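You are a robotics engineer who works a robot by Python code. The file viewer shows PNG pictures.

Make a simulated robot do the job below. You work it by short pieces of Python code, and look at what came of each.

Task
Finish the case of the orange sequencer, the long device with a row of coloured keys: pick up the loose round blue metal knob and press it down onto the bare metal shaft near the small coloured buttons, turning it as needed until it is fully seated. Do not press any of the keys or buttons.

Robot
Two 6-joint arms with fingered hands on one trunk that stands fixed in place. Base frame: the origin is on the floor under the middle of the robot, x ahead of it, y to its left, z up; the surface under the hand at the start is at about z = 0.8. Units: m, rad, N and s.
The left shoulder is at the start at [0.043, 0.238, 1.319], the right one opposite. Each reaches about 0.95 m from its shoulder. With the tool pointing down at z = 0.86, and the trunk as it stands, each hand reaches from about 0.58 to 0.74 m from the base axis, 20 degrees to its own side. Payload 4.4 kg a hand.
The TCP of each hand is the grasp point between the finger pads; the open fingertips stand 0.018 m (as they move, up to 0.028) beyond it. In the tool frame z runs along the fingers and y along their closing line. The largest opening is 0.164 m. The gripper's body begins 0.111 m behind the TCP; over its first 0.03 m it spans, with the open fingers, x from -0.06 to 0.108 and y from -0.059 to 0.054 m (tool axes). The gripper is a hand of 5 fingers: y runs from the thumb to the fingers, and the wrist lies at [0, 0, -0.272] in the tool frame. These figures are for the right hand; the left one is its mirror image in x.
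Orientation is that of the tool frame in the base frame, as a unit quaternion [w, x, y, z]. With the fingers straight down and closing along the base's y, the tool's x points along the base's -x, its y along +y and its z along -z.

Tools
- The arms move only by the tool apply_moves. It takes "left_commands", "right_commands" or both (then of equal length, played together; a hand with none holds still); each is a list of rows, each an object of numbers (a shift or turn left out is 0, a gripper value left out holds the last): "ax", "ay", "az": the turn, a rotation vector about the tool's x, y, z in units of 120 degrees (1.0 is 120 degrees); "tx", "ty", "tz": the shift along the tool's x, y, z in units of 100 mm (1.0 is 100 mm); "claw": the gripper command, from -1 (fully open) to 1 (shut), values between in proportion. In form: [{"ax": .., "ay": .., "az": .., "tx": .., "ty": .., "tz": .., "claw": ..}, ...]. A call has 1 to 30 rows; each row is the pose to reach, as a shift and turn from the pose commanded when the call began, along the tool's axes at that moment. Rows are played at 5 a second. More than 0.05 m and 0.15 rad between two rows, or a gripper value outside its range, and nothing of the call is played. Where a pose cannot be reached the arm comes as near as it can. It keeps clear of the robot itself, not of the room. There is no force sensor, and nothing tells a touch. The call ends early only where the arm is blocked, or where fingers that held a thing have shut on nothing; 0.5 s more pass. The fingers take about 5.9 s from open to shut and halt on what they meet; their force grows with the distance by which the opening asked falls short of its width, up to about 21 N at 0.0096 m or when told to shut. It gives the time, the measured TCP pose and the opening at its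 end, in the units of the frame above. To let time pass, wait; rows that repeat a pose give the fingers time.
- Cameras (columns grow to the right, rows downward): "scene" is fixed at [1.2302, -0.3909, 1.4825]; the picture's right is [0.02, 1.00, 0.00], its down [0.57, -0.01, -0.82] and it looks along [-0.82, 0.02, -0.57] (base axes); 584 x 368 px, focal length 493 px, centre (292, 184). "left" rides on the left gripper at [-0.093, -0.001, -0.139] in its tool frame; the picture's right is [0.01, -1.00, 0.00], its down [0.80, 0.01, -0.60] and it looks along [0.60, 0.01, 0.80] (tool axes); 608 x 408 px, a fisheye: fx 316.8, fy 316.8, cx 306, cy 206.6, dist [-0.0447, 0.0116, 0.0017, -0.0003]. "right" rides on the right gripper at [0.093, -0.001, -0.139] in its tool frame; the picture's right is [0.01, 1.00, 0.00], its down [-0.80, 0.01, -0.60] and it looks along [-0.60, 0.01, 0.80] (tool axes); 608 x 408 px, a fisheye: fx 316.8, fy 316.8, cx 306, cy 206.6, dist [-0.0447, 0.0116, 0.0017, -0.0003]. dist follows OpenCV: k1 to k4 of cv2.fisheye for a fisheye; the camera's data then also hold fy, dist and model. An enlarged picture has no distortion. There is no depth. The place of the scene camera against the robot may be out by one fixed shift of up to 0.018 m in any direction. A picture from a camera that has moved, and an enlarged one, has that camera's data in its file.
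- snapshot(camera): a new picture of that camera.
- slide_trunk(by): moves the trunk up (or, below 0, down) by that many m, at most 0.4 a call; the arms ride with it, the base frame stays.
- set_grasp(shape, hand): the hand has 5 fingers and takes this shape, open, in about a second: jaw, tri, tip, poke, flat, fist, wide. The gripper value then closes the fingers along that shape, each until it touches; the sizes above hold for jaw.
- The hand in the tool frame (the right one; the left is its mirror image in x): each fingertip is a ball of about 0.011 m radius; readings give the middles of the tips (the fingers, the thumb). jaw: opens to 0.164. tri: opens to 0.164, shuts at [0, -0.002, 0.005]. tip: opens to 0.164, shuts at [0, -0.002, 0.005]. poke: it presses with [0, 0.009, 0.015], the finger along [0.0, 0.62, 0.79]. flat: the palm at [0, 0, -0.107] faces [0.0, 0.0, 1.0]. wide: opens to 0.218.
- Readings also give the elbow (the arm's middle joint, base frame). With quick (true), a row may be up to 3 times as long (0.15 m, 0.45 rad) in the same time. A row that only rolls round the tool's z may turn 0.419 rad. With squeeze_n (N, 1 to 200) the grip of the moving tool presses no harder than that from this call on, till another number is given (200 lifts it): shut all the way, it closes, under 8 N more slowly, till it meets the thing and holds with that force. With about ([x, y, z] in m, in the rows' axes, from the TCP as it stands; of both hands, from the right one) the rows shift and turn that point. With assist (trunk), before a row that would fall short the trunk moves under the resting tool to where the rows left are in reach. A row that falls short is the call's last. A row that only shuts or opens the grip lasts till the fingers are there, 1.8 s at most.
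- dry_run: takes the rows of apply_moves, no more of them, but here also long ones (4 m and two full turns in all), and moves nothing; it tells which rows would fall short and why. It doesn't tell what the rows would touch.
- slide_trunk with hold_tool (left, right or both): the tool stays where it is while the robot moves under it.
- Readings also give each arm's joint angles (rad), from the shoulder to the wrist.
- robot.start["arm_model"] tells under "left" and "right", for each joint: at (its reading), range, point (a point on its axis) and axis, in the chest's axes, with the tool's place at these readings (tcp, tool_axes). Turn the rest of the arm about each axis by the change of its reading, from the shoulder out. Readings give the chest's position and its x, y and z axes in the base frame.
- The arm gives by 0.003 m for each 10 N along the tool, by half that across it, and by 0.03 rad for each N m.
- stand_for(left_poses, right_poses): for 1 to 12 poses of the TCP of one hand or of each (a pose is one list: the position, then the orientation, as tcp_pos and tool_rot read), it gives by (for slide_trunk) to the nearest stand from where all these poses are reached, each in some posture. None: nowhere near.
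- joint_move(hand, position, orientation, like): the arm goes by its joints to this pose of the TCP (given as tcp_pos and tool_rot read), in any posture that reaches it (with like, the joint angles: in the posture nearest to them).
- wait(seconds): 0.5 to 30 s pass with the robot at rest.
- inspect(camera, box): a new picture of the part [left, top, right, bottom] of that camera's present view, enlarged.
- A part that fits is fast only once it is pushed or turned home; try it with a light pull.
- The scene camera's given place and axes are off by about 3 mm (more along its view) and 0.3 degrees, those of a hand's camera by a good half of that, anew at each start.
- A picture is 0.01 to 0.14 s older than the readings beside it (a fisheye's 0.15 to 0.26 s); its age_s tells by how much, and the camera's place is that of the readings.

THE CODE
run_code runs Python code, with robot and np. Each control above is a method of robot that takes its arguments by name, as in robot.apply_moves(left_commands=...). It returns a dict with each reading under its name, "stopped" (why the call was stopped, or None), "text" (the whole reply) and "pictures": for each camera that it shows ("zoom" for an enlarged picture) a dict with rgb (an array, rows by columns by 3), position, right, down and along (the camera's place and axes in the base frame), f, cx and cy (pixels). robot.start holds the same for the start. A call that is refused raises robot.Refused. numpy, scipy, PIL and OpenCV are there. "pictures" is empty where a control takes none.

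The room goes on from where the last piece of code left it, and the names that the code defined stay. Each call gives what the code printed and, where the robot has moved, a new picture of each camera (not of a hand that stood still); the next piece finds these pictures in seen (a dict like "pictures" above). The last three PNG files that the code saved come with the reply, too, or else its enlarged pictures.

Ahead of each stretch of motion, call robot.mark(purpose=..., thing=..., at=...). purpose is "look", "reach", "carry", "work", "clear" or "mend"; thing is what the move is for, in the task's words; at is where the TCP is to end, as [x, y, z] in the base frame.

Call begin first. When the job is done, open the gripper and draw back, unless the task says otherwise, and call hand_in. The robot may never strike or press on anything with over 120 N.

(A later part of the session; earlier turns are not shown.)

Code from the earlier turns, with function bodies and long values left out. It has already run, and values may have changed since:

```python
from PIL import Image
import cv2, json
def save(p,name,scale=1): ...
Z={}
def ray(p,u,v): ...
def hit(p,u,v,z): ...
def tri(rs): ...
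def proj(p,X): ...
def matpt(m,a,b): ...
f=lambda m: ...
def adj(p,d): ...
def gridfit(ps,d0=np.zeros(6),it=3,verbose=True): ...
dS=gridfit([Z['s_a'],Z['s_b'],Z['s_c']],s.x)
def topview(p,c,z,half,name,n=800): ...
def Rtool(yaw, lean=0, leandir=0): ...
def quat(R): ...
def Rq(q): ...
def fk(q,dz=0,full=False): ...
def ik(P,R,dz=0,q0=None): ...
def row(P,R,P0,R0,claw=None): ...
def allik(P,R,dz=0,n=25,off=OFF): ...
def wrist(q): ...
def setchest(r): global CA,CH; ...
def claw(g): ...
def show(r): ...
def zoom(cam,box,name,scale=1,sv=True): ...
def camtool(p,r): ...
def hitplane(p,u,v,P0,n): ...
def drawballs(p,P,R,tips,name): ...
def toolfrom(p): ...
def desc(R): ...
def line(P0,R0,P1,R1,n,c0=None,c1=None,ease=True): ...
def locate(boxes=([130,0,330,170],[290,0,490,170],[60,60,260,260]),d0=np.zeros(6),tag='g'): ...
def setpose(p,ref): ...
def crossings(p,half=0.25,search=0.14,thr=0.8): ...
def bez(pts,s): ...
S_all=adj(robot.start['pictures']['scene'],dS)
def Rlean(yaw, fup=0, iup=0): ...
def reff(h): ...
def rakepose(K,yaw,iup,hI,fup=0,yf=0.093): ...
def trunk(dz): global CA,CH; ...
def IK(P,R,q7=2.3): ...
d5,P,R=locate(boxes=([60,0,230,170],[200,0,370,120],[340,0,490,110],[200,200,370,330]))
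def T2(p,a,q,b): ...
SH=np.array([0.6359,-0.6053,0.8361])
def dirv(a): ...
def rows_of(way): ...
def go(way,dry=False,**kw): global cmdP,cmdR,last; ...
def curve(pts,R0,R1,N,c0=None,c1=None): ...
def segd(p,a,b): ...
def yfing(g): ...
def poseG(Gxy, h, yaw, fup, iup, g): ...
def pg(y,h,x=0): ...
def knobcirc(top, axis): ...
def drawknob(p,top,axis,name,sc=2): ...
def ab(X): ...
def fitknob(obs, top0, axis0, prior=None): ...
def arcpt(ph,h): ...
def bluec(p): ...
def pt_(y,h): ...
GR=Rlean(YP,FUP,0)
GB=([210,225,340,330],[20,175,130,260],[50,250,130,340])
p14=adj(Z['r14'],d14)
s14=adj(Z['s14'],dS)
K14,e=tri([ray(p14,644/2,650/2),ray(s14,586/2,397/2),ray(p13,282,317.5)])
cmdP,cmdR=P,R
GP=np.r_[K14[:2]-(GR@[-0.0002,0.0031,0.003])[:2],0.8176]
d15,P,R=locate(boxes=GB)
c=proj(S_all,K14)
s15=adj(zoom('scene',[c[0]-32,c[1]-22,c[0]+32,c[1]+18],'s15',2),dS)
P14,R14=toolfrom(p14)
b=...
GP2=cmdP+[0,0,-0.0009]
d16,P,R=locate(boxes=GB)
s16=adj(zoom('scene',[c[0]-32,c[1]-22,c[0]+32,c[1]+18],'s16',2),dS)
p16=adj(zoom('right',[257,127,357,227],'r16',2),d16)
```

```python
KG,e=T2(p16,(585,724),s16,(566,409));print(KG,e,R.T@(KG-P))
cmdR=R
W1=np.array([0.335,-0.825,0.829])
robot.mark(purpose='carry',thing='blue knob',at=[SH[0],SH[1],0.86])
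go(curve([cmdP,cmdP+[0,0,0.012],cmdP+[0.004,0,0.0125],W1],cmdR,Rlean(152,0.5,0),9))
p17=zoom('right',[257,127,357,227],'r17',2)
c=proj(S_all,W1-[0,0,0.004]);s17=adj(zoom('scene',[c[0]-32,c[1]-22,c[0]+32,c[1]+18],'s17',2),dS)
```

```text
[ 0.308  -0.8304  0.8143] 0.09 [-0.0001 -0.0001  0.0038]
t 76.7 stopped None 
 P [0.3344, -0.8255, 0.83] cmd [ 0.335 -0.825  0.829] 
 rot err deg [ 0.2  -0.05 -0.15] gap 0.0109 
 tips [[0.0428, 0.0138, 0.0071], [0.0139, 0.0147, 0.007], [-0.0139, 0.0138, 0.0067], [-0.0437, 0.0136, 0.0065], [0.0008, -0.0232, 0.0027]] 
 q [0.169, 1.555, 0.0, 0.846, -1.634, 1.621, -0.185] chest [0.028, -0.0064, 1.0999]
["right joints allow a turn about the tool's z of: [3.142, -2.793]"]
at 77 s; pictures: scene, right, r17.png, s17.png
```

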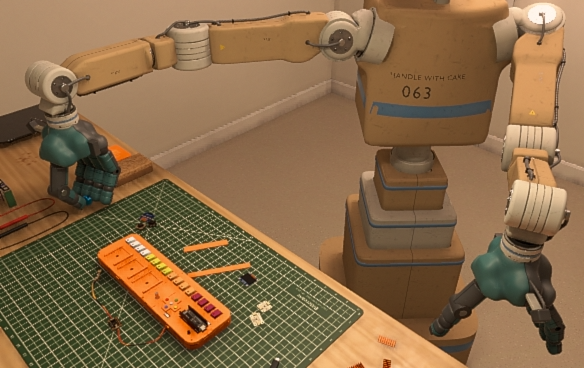

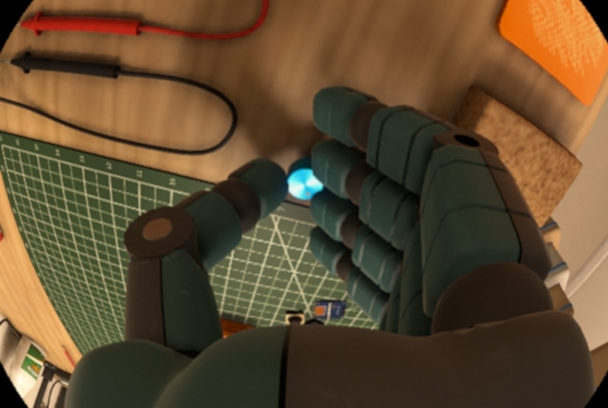

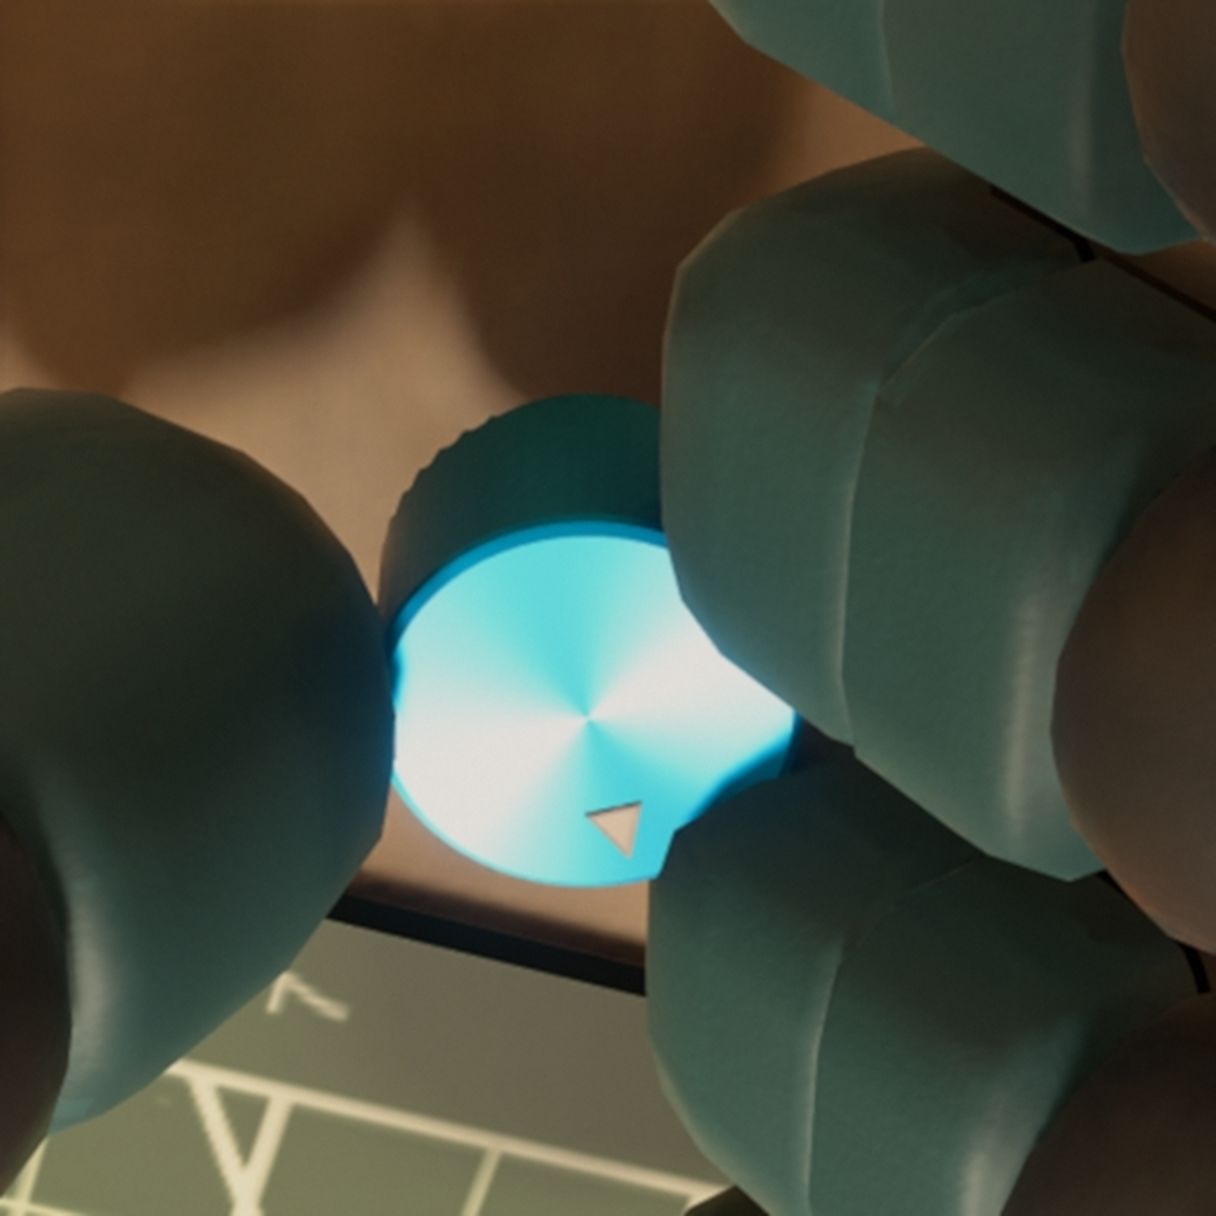

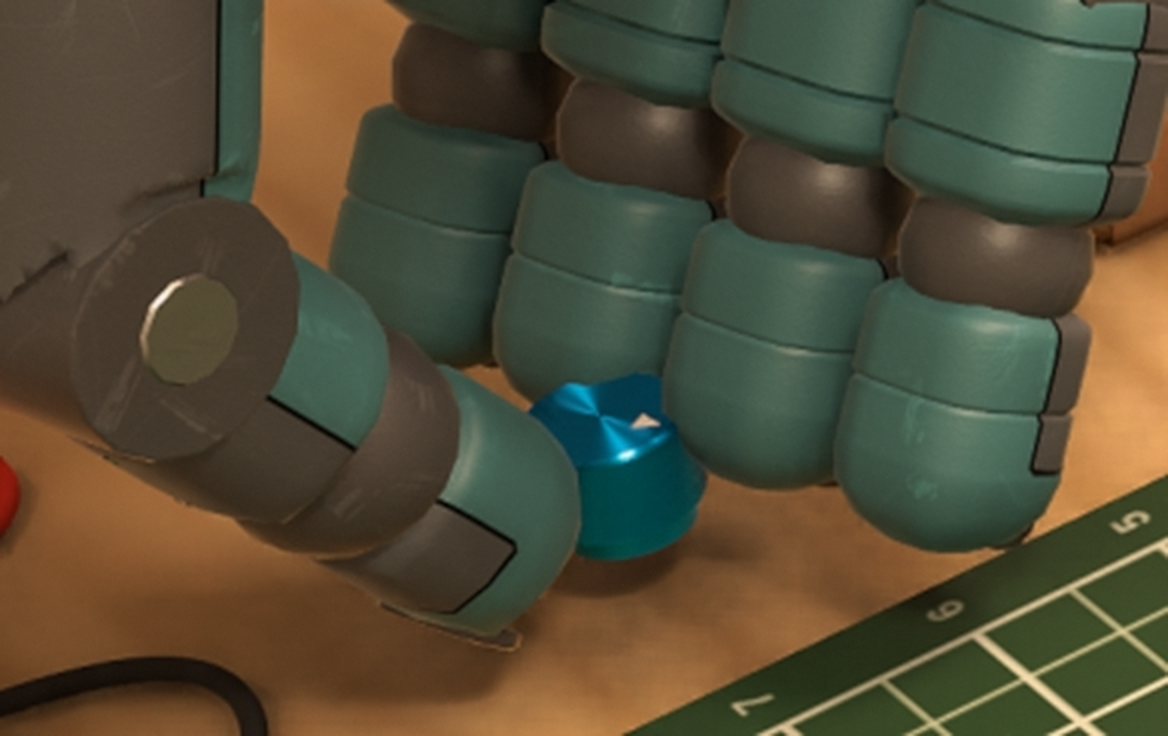

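```python
GB=([210,225,340,330],[20,135,140,230],[50,250,130,340])
d17,P,R=locate(boxes=GB);p17=adj(Z['r17'],d17)
X,e=T2(p17,(589,718),s17,(602,418));print('in hand',R.T@(X-P),e)
cmdP,cmdR=P,R
W2=np.array([0.41,-0.795,0.828]);N=16
way=[(cmdP+(W2-cmdP)*k/N,Rlean(152+(280-152)*k/N,0.5,0),None) for k in range(1,N+1)]
if go(way,dry=True):
    go(way)
    p18=zoom('right',[257,127,357,227],'r18',2)
    c=proj(S_all,W2-[0,0,0.004]);s18=adj(zoom('scene',[c[0]-32,c[1]-22,c[0]+32,c[1]+18],'s18',2),dS)
```

```text
n [42, 95, 154] rms 0.198 d mm/mrad [-1.18  1.92  1.39 -3.04  3.51 -2.36]
tool [ 0.3338 -0.8252  0.8288] yaw 151.70 fingers-up 0.59 index-up 0.13 | nominal [ 0.3353 -0.8266  0.8278]
in hand [-0.0007 -0.      0.0054] 0.0
every row is in reach
t 80.6 stopped None 
 P [0.4109, -0.7961, 0.8297] cmd [ 0.41  -0.795  0.828] 
 rot err deg [0.04 0.05 0.1 ] gap 0.0109 
 tips [[0.0428, 0.0138, 0.0071], [0.0139, 0.0147, 0.007], [-0.0139, 0.0138, 0.0067], [-0.0437, 0.0136, 0.0065], [0.0008, -0.0232, 0.0027]] 
 q [0.499, 1.393, 0.0, 0.812, -1.96, 1.74, -2.356] chest [0.0285, -0.0061, 1.0999]
["right joints allow a turn about the tool's z of: [5.411, -0.524]"]
at 81 s; pictures: scene, right, r18.png, s18.png
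```

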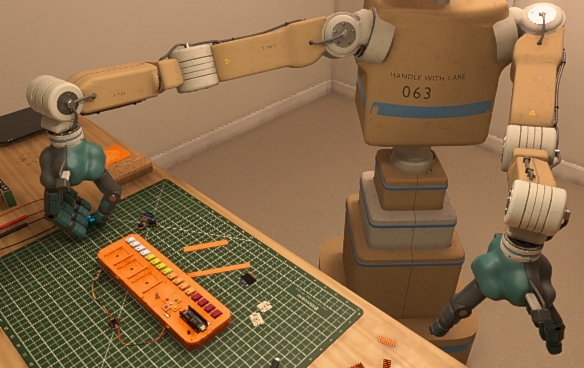

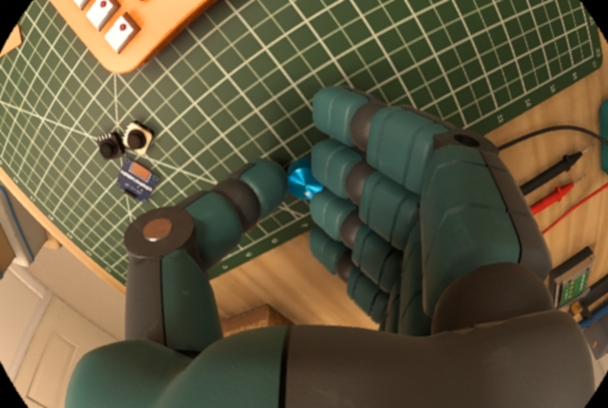

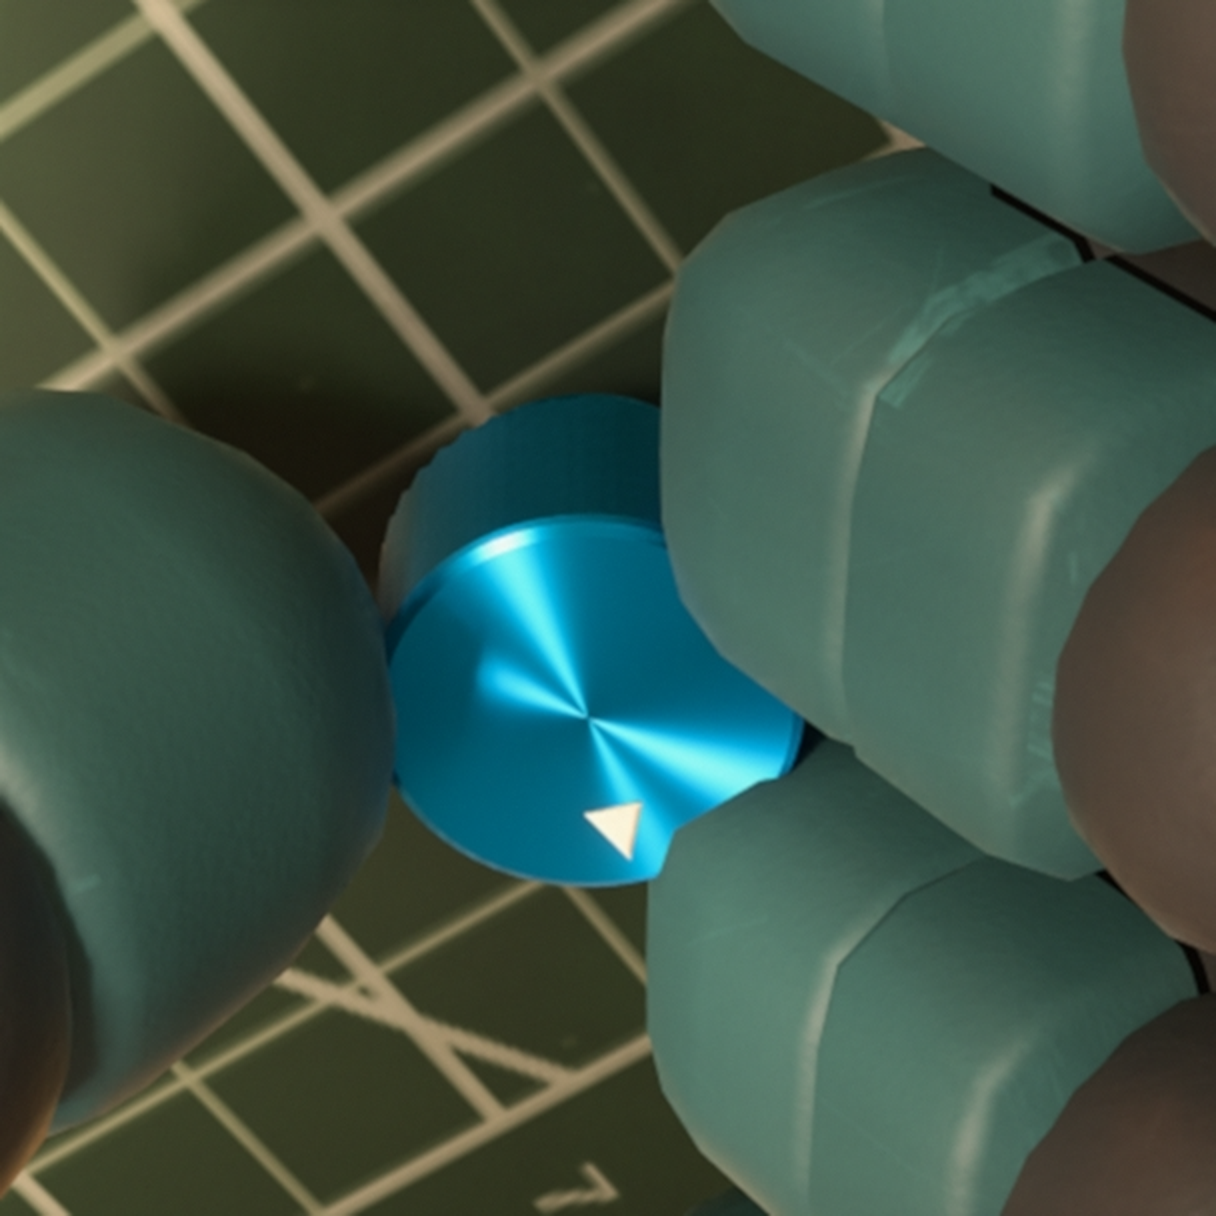

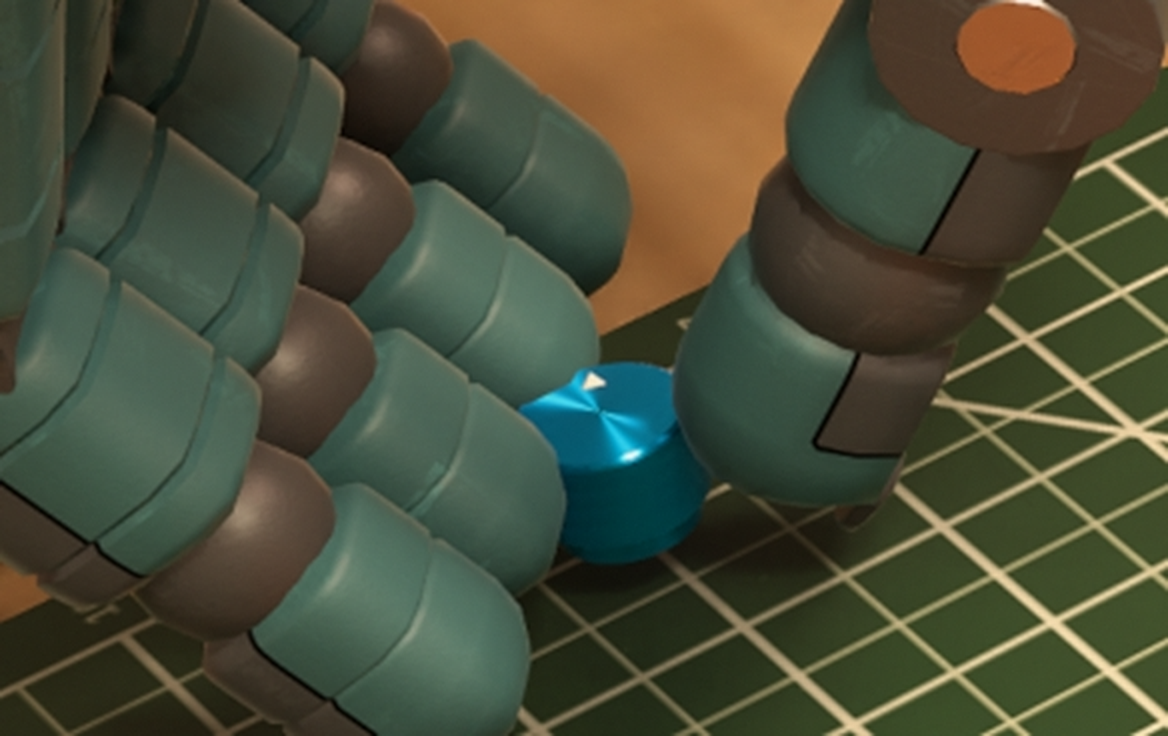

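```python
GB=([170,40,310,180],[300,0,440,100],[400,0,560,130],[20,60,130,170])
d18,P,R=locate(boxes=GB);p18=adj(Z['r18'],d18)
X,e=T2(p18,(589,718),s18,(601,411));print('in hand',R.T@(X-P),e)
cmdP,cmdR=P,R
YF=300.4;FR=Rlean(YF,0.55,0.1)
W3=np.r_[SH[:2],0.8615];N=22
way=curve([cmdP,cmdP+[0.005,0.003,0.06],[0.47,-0.76,0.872],[0.60,-0.64,0.872],W3],cmdR,FR,N)
print([(round(w[0][0],3),round(w[0][2],3)) for w in way])
robot.mark(purpose='carry',thing='blue knob',at=W3.tolist())
if go(way,dry=True):
    go(way)
    p19=zoom('right',[257,127,357,227],'r19',2)
    c=proj(S_all,SH);s19=adj(zoom('scene',[c[0]-32,c[1]-24,c[0]+32,c[1]+16],'s19',2),dS)
```

```text
n [27, 17, 49, 60] rms 0.32 d mm/mrad [ 0.58  1.45 -0.14 -0.29 -1.86 -1.9 ]
tool [ 0.4103 -0.794   0.828 ] yaw 279.88 fingers-up 0.66 index-up 0.02 | nominal [ 0.4095 -0.7956  0.8283]
in hand [ 0.0004 -0.0002  0.0034] 0.19
[(np.float64(0.41), np.float64(0.829)), (np.float64(0.411), np.float64(0.833)), (np.float64(0.412), np.float64(0.838)), (np.float64(0.414), np.float64(0.844)), (np.float64(0.417), np.float64(0.851)), (np.float64(0.423), np.float64(0.858)), (np.float64(0.431), np.float64(0.863)), (np.float64(0.443), np.float64(0.868)), (np.float64(0.457), np.float64(0.87)), (np.float64(0.475), np.float64(0.872)), (np.float64(0.495), np.float64(0.873)), (np.float64(0.517), np.float64(0.872)), (np.float64(0.54), np.float64(0.871)), (np.float64(0.561), np.float64(0.87)), (np.float64(0.581), np.float64(0.869)), (np.float64(0.598), np.float64(0.867)), (np.float64(0.611), np.float64(0.866)), (np.float64(0.621), np.float64(0.864)), (np.float64(0.628), np.float64(0.863)), (np.float64(0.633), np.float64(0.862)), (np.float64(0.635), np.float64(0.862)), (np.float64(0.636), np.float64(0.862))]
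every row is in reach
t 85.3 stopped None 
 P [0.635, -0.6059, 0.8643] cmd [ 0.6359 -0.6053  0.8615] 
 rot err deg [ 0.18 -0.06  0.09] gap 0.0109 
 tips [[0.0428, 0.0138, 0.0071], [0.0139, 0.0147, 0.007], [-0.0139, 0.0138, 0.0067], [-0.0437, 0.0136, 0.0065], [0.0008, -0.0232, 0.0027]] 
 q [1.182, 0.913, 0.0, 0.583, -2.599, 1.871, -2.52] chest [0.0308, -0.0039, 1.0985]
["right joints allow a turn about the tool's z of: [5.585, -0.349]"]
at 85 s; pictures: scene, right, r19.png, s19.png
```

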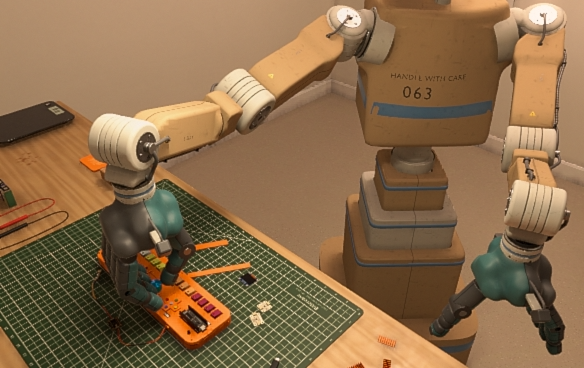

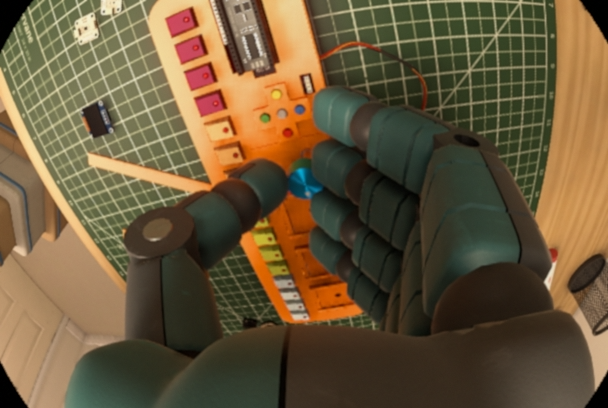

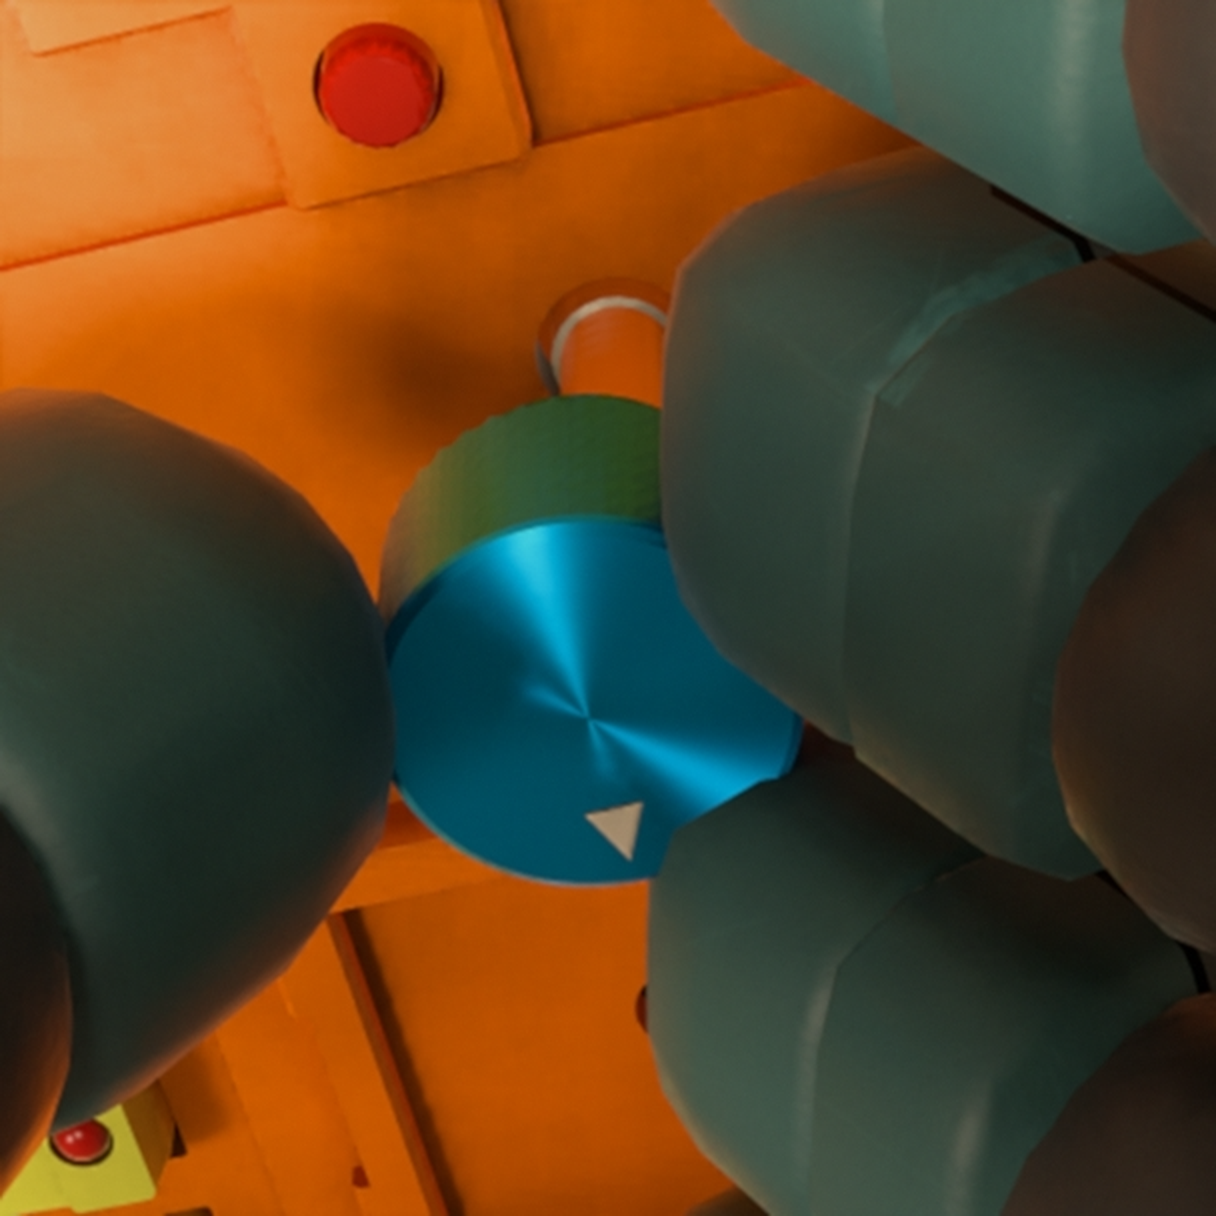

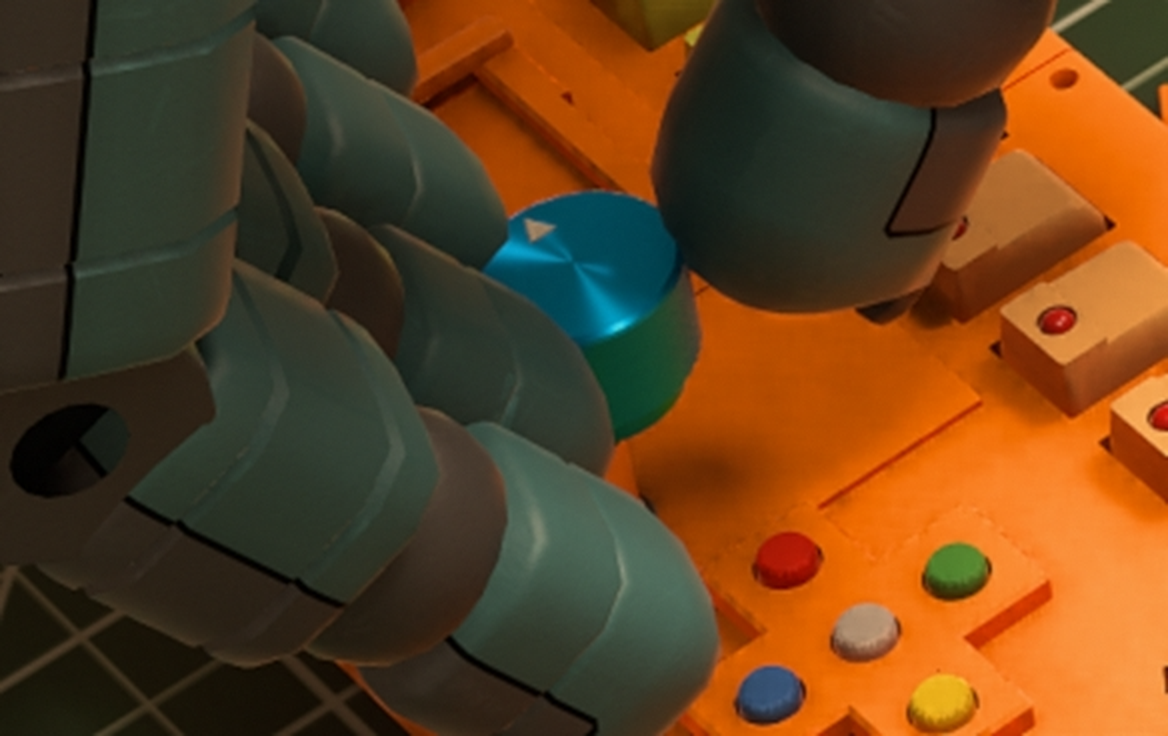

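```python
GB=([60,0,190,130],[90,80,210,190],[330,0,450,100],[420,0,560,140])
d19,P,R=locate(boxes=GB);p19=adj(Z['r19'],d19)
X,e=T2(p19,(589,718),s19,(573,262));print('stereo in hand',R.T@(X-P),e,X)
KH=R.T@(hitplane(p19,589/2,718/2,P-0.0002*R[:,0],R[:,0])-P);print('KH',KH)
top=P+R@KH
pt=hit(p19,631/2,861/2,top[2])-top;print('pointer',np.degrees(np.arctan2(pt[1],pt[0]))%360)
print('top',top,'offset mm',(top-SH)*1000,'tool xy',R.T@np.r_[(top-SH)[:2],0]*1000)
def circ(c,r): t=np.linspace(0,2*np.pi,73);return np.array(c)+r*np.c_[np.cos(t),np.sin(t),0*t]
def drawall(p,top,axis,name,crop=None):
    im=cv2.resize(np.asarray(p['rgb']).astype(np.uint8),None,fx=2,fy=2,interpolation=cv2.INTER_CUBIC)
    for c in knobcirc(top,axis): cv2.polylines(im,[(proj(p,c)*32-8).astype(np.int32)],False,(255,255,0),1,cv2.LINE_AA,4)
    for c in (circ(SH,0.003),circ(np.r_[SH[:2],0.8241],0.0042)): cv2.polylines(im,[(proj(p,c)*32-8).astype(np.int32)],False,(255,255,255),1,cv2.LINE_AA,4)
    Image.fromarray(im).save(name)
pz=adj(zoom('right',[275,143,335,203],'r19z',1,False),d19)
drawall(pz,top,[0,0,1],'a.png')
sz=adj(zoom('scene',[c[0]-16,c[1]-15,c[0]+16,c[1]+5],'s19z',1,False),dS);drawall(sz,top,[0,0,1],'b.png')
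drawall(b if isinstance(b,dict) else adj(Z['sh5'],d5),top,[0,0,1],'c.png')
```

```text
n [60, 37, 20, 72] rms 0.29 d mm/mrad [-1.45  0.73 -1.74 -0.76 -5.01 -1.54]
tool [ 0.6342 -0.6042  0.8627] yaw 300.45 fingers-up 0.51 index-up 0.33 | nominal [ 0.635  -0.605   0.8648]
stereo in hand [-0.0006 -0.0002  0.0054] 0.23 [ 0.6336 -0.6044  0.8574]
KH [-0.0002 -0.      0.0046]
pointer 225.08663080933138
top [ 0.6341 -0.6043  0.8582] offset mm [-1.8357  0.9557 22.0963] tool xy [-1.0981 -1.7541 -0.022 ]
at 85 s; pictures: a.png, b.png, c.png
```

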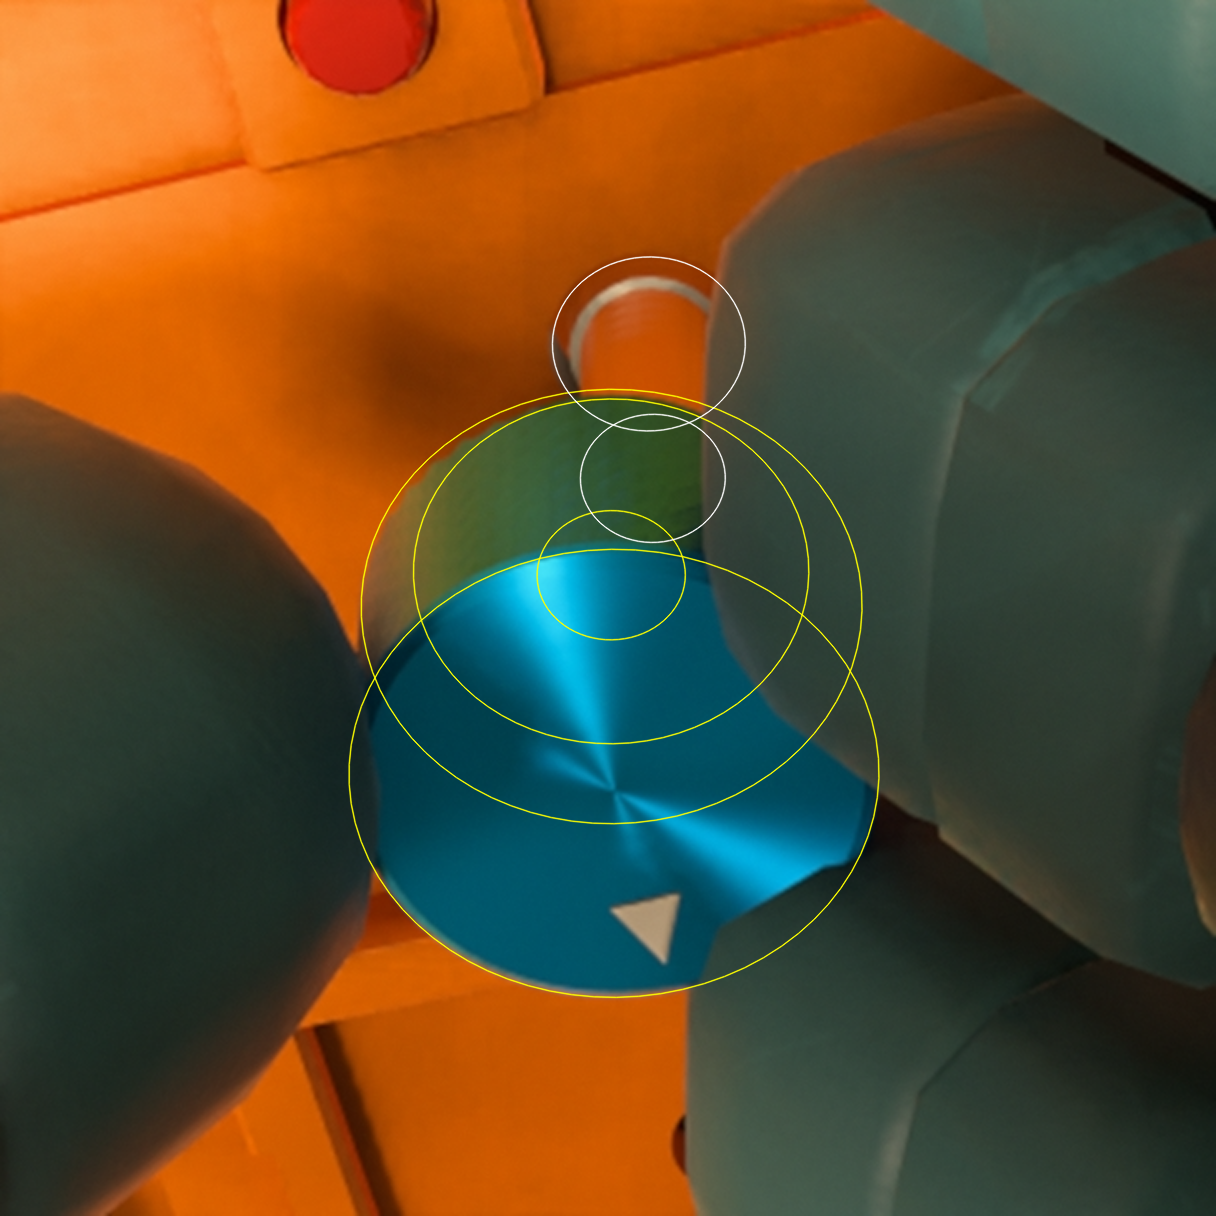

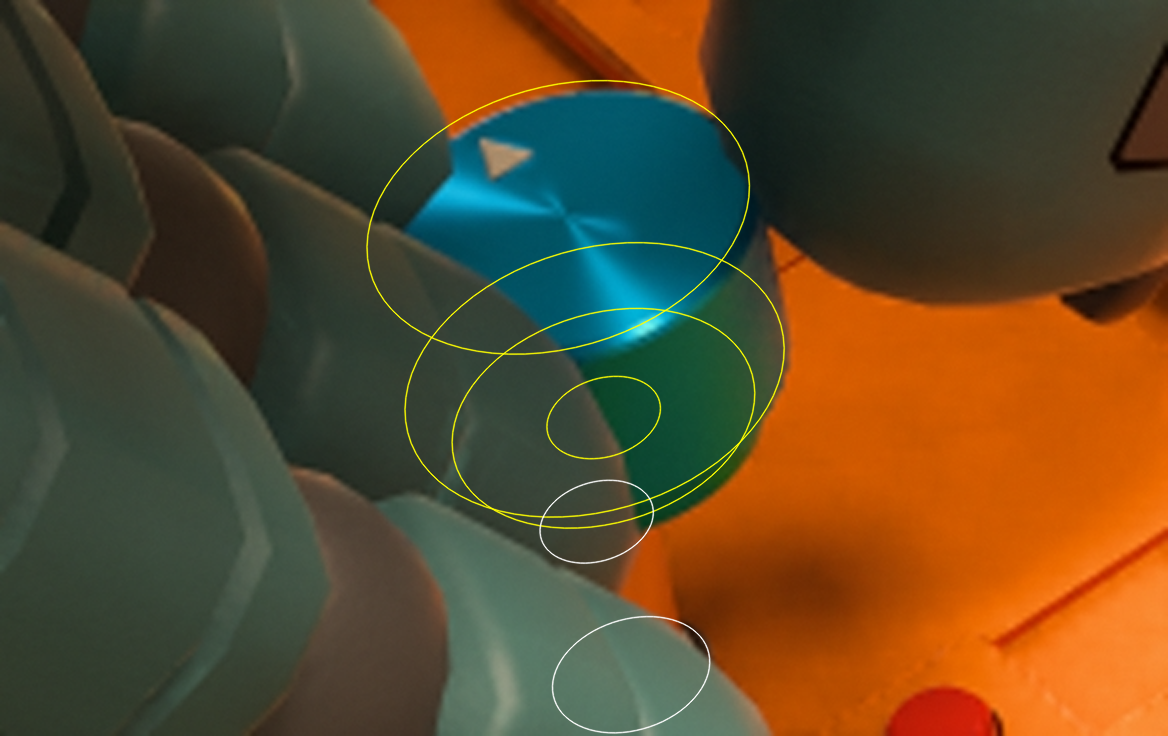

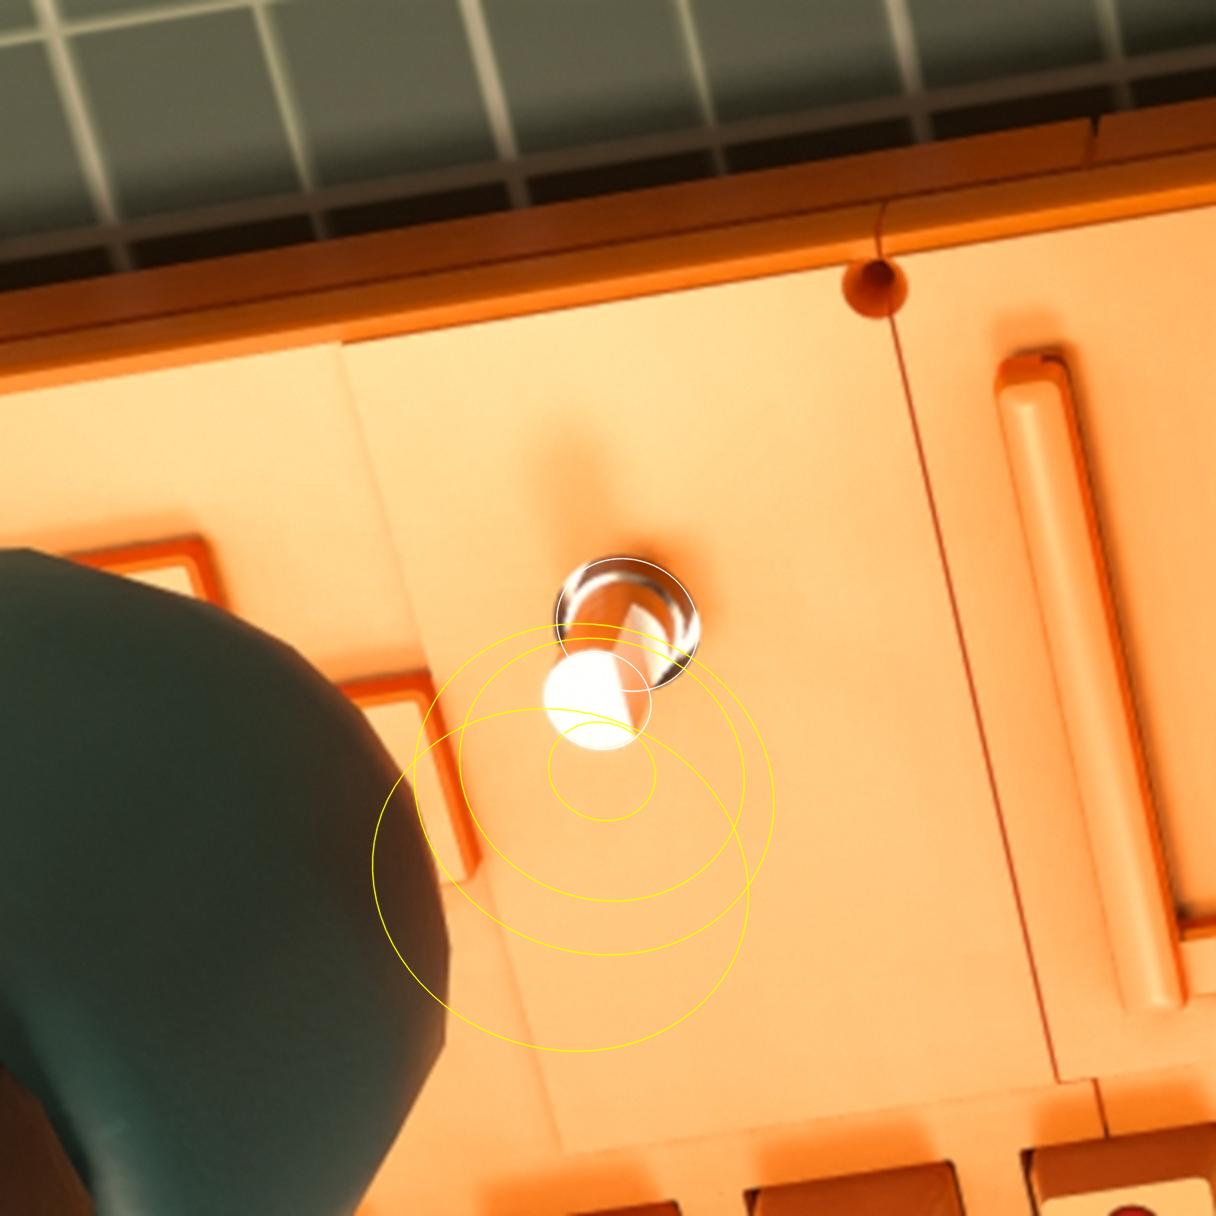

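```python
n1=zoom('scene',[128,268,212,321],'s_env2',1,False)
A=cv2.cvtColor(np.asarray(Z['s_env']['rgb']).astype(np.uint8),cv2.COLOR_RGB2GRAY).astype(np.float32);Bn=cv2.cvtColor(np.asarray(n1['rgb']).astype(np.uint8),cv2.COLOR_RGB2GRAY).astype(np.float32)
for nm,(x0,y0,x1,y1) in dict(keys=(420,160,580,360),mat=(0,300,150,368)).items():
    w=cv2.createHanningWindow((x1-x0,y1-y0),cv2.CV_32F);print(nm,cv2.phaseCorrelate(A[y0:y1,x0:x1].copy(),Bn[y0:y1,x0:x1].copy(),w))
# residual of the scene fit at high zoom
for box in ([130,338,178,368],[225,280,273,310],[50,320,98,350],[215,245,263,275]):
    q=adj(zoom('scene',box,'tmp',1,False),dS);cs=crossings(q);r_=np.array([u-proj(q,X) for X,u in cs]);print(box,len(cs),np.median(r_,0),'px; mm',np.median(r_,0)/q['f']*900)
for box in ([370,50,420,100],[130,40,180,90],[140,110,190,160]):
    q=adj(zoom('right',box,'tmp',1,False),d19);cs=crossings(q);r_=np.array([u-proj(q,X) for X,u in cs]);print(box,len(cs),np.median(r_,0),'px; mm',np.median(r_,0)/q['f']*200,q['f'],Z['g0']['f'])
save(n1,'a.png')
```

```text
keys ((0.04786877982361659, -0.0036612393346047156), 0.9518276968002319)
mat ((-0.052534746161612134, 0.0508465667861131), 1.0286252212524414)
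[130, 338, 178, 368] 9 [0.6328 0.2586] px; mm [0.095  0.0388]
[225, 280, 273, 310] 15 [0.125  0.4289] px; mm [0.0188 0.0644]
[50, 320, 98, 350] 12 [0.4899 0.1514] px; mm [0.0736 0.0227]
[215, 245, 263, 275] 15 [ 0.0636 -0.0619] px; mm [ 0.0096 -0.0093]
[370, 50, 420, 100] 3 [-1.8747 -0.2571] px; mm [-0.1653 -0.0227] 2268.1 649.3
[130, 40, 180, 90] 1 [-1.8874 -0.4658] px; mm [-0.17  -0.042] 2220.0 649.3
[140, 110, 190, 160] 6 [ 0.475  -0.1626] px; mm [ 0.0419 -0.0143] 2268.1 649.3
at 85 s; pictures: a.png
```

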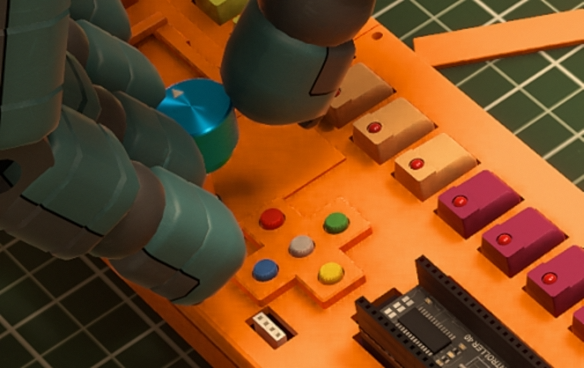

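```python
KH=np.array([-0.0003,-0.00005,0.00475])
def state(tag,box=(275,143,335,203)):
    global P,R,dcur,top
    dcur,P,R=locate(boxes=GB);top=P+R@KH;bot=top-[0,0,0.016]
    print('bottom-shaft mm',((bot-SH)*1000).round(2),'tool xy',(R.T@np.r_[(bot-SH)[:2],0]*1000).round(2)[:2],'lag mm',((P-cmdP)*1000).round(2))
    pz=adj(zoom('right',box,'r'+tag,1,False),dcur);drawall(pz,top,[0,0,1],'a.png')
    c=proj(S_all,SH);sz=adj(zoom('scene',[c[0]-16,c[1]-12,c[0]+16,c[1]+8],'s'+tag,1,False),dS);drawall(sz,top,[0,0,1],'b.png')
    return pz,sz
cmdP,cmdR=P,R
TP=SH+[0,0,0.016+0.0012]-FR@KH
robot.mark(purpose='carry',thing='blue knob',at=TP.tolist())
go([(cmdP+(TP-cmdP)*np.array([a,a,b]),FR,None) for a,b in ((0.5,0.15),(0.9,0.45),(1,0.8),(1,1))])
pz,sz=state('20')
```

```text
t 86.5 stopped None 
 P [0.6357, -0.6075, 0.8613] cmd [ 0.6362 -0.6052  0.8581] 
 rot err deg [0.26 0.08 0.2 ] gap 0.0109 
 tips [[0.0428, 0.0138, 0.0071], [0.0139, 0.0147, 0.007], [-0.0139, 0.0138, 0.0067], [-0.0437, 0.0136, 0.0065], [0.0008, -0.0232, 0.0027]] 
 q [1.196, 0.908, 0.0, 0.546, -2.611, 1.85, -2.536] chest [0.0307, -0.0041, 1.0985]
["right joints allow a turn about the tool's z of: [5.585, -0.349]"]
n [54, 35, 18, 70] rms 0.294 d mm/mrad [ 1.23  2.39 -2.26 -2.82  0.28  1.58]
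tool [ 0.6369 -0.6043  0.8574] yaw 300.58 fingers-up 0.37 index-up 0.16 | nominal [ 0.6356 -0.6061  0.8595]
bottom-shaft mm [0.69 0.91 0.54] tool xy [ 1.06 -0.43] lag mm [ 0.7   0.9  -0.66]
at 86 s; pictures: scene, right, a.png, b.png
```

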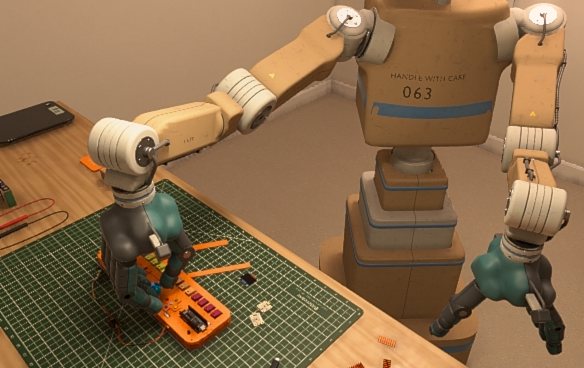

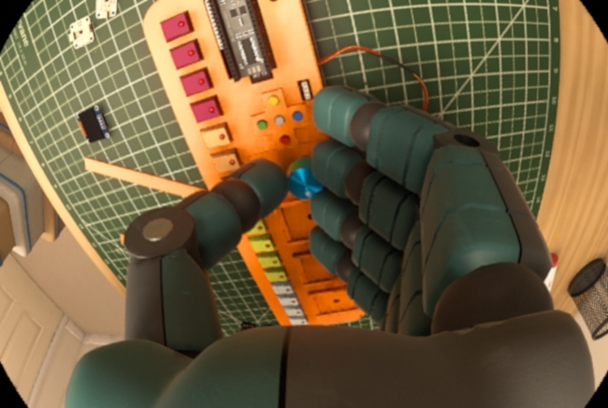

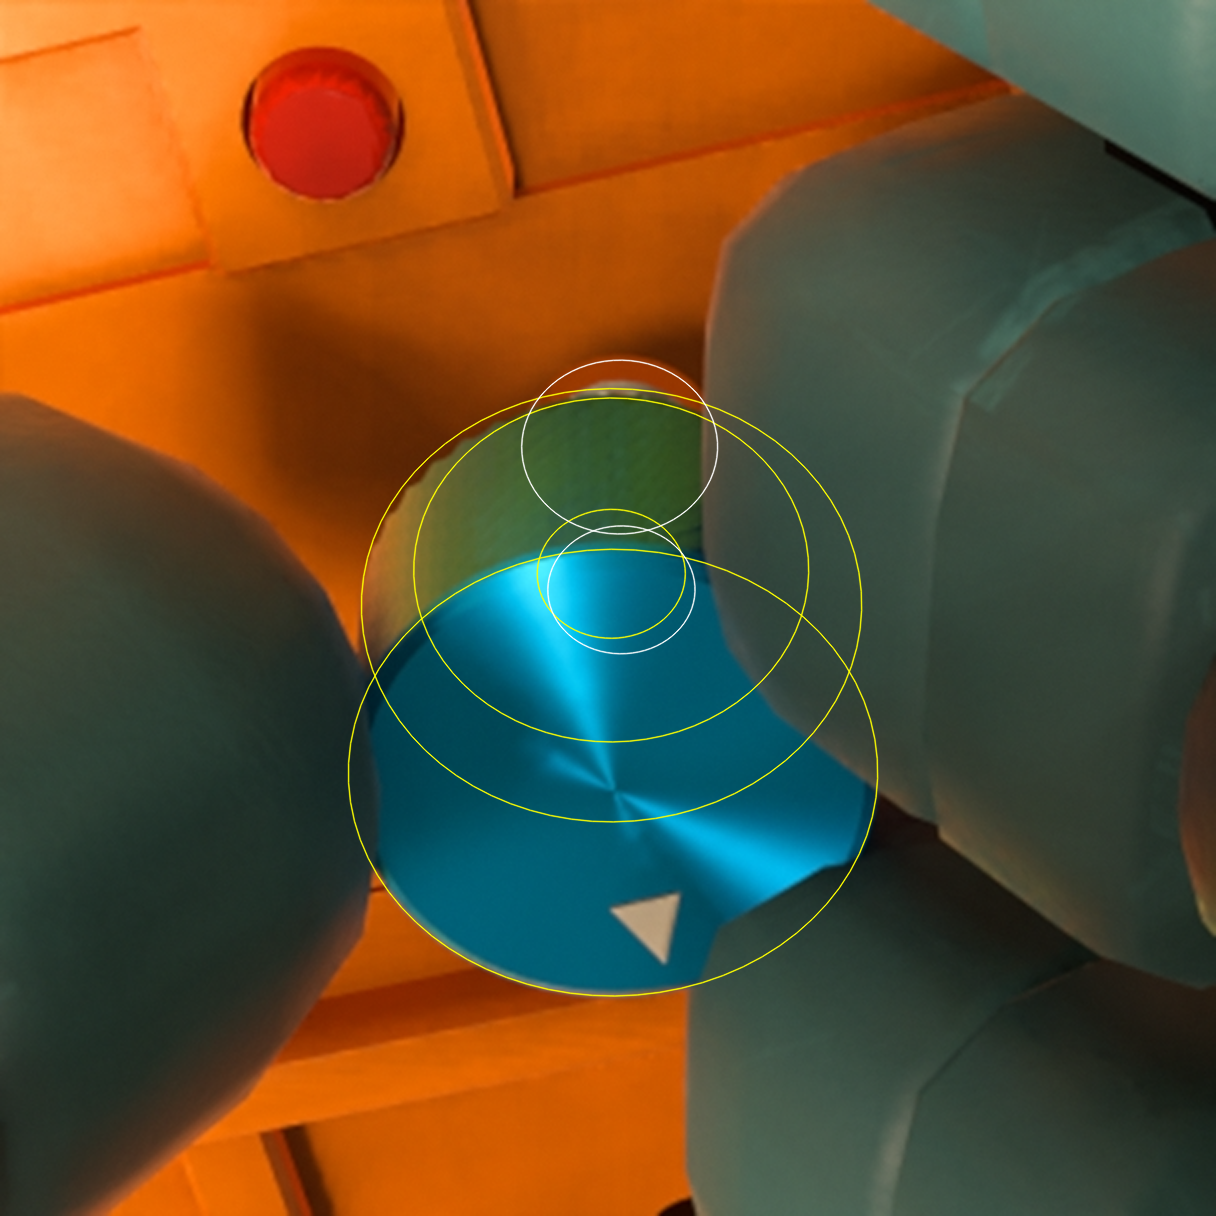

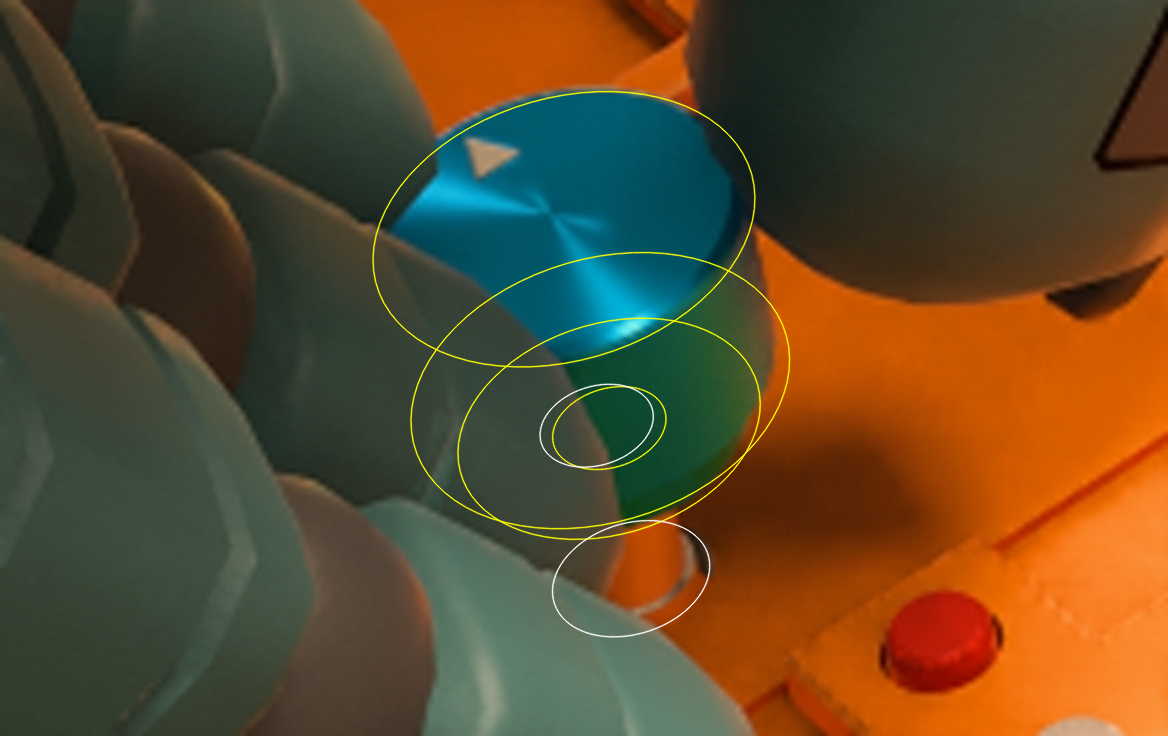

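```python
last=robot.wait(seconds=1.0);show(last)
pz,sz=state('21')
```

```text
t 87.5 stopped None 
 P [0.6356, -0.6072, 0.8612] cmd [ 0.6362 -0.6052  0.8581] 
 rot err deg [0.23 0.19 0.2 ] gap 0.0109 
 tips [[0.0428, 0.0138, 0.0071], [0.0139, 0.0147, 0.007], [-0.0139, 0.0138, 0.0067], [-0.0437, 0.0136, 0.0065], [0.0008, -0.0232, 0.0027]] 
 q [1.196, 0.908, 0.0, 0.546, -2.613, 1.85, -2.536] chest [0.0308, -0.0039, 1.0985]
n [54, 34, 18, 70] rms 0.294 d mm/mrad [ 1.51  0.93 -1.62 -0.88  1.44  2.17]
tool [ 0.6369 -0.6052  0.8578] yaw 300.66 fingers-up 0.25 index-up 0.09 | nominal [ 0.6355 -0.6058  0.8593]
bottom-shaft mm [0.74 0.02 0.99] tool xy [0.65 0.36] lag mm [ 0.76 -0.   -0.21]
at 87 s; pictures: scene, a.png, b.png
```

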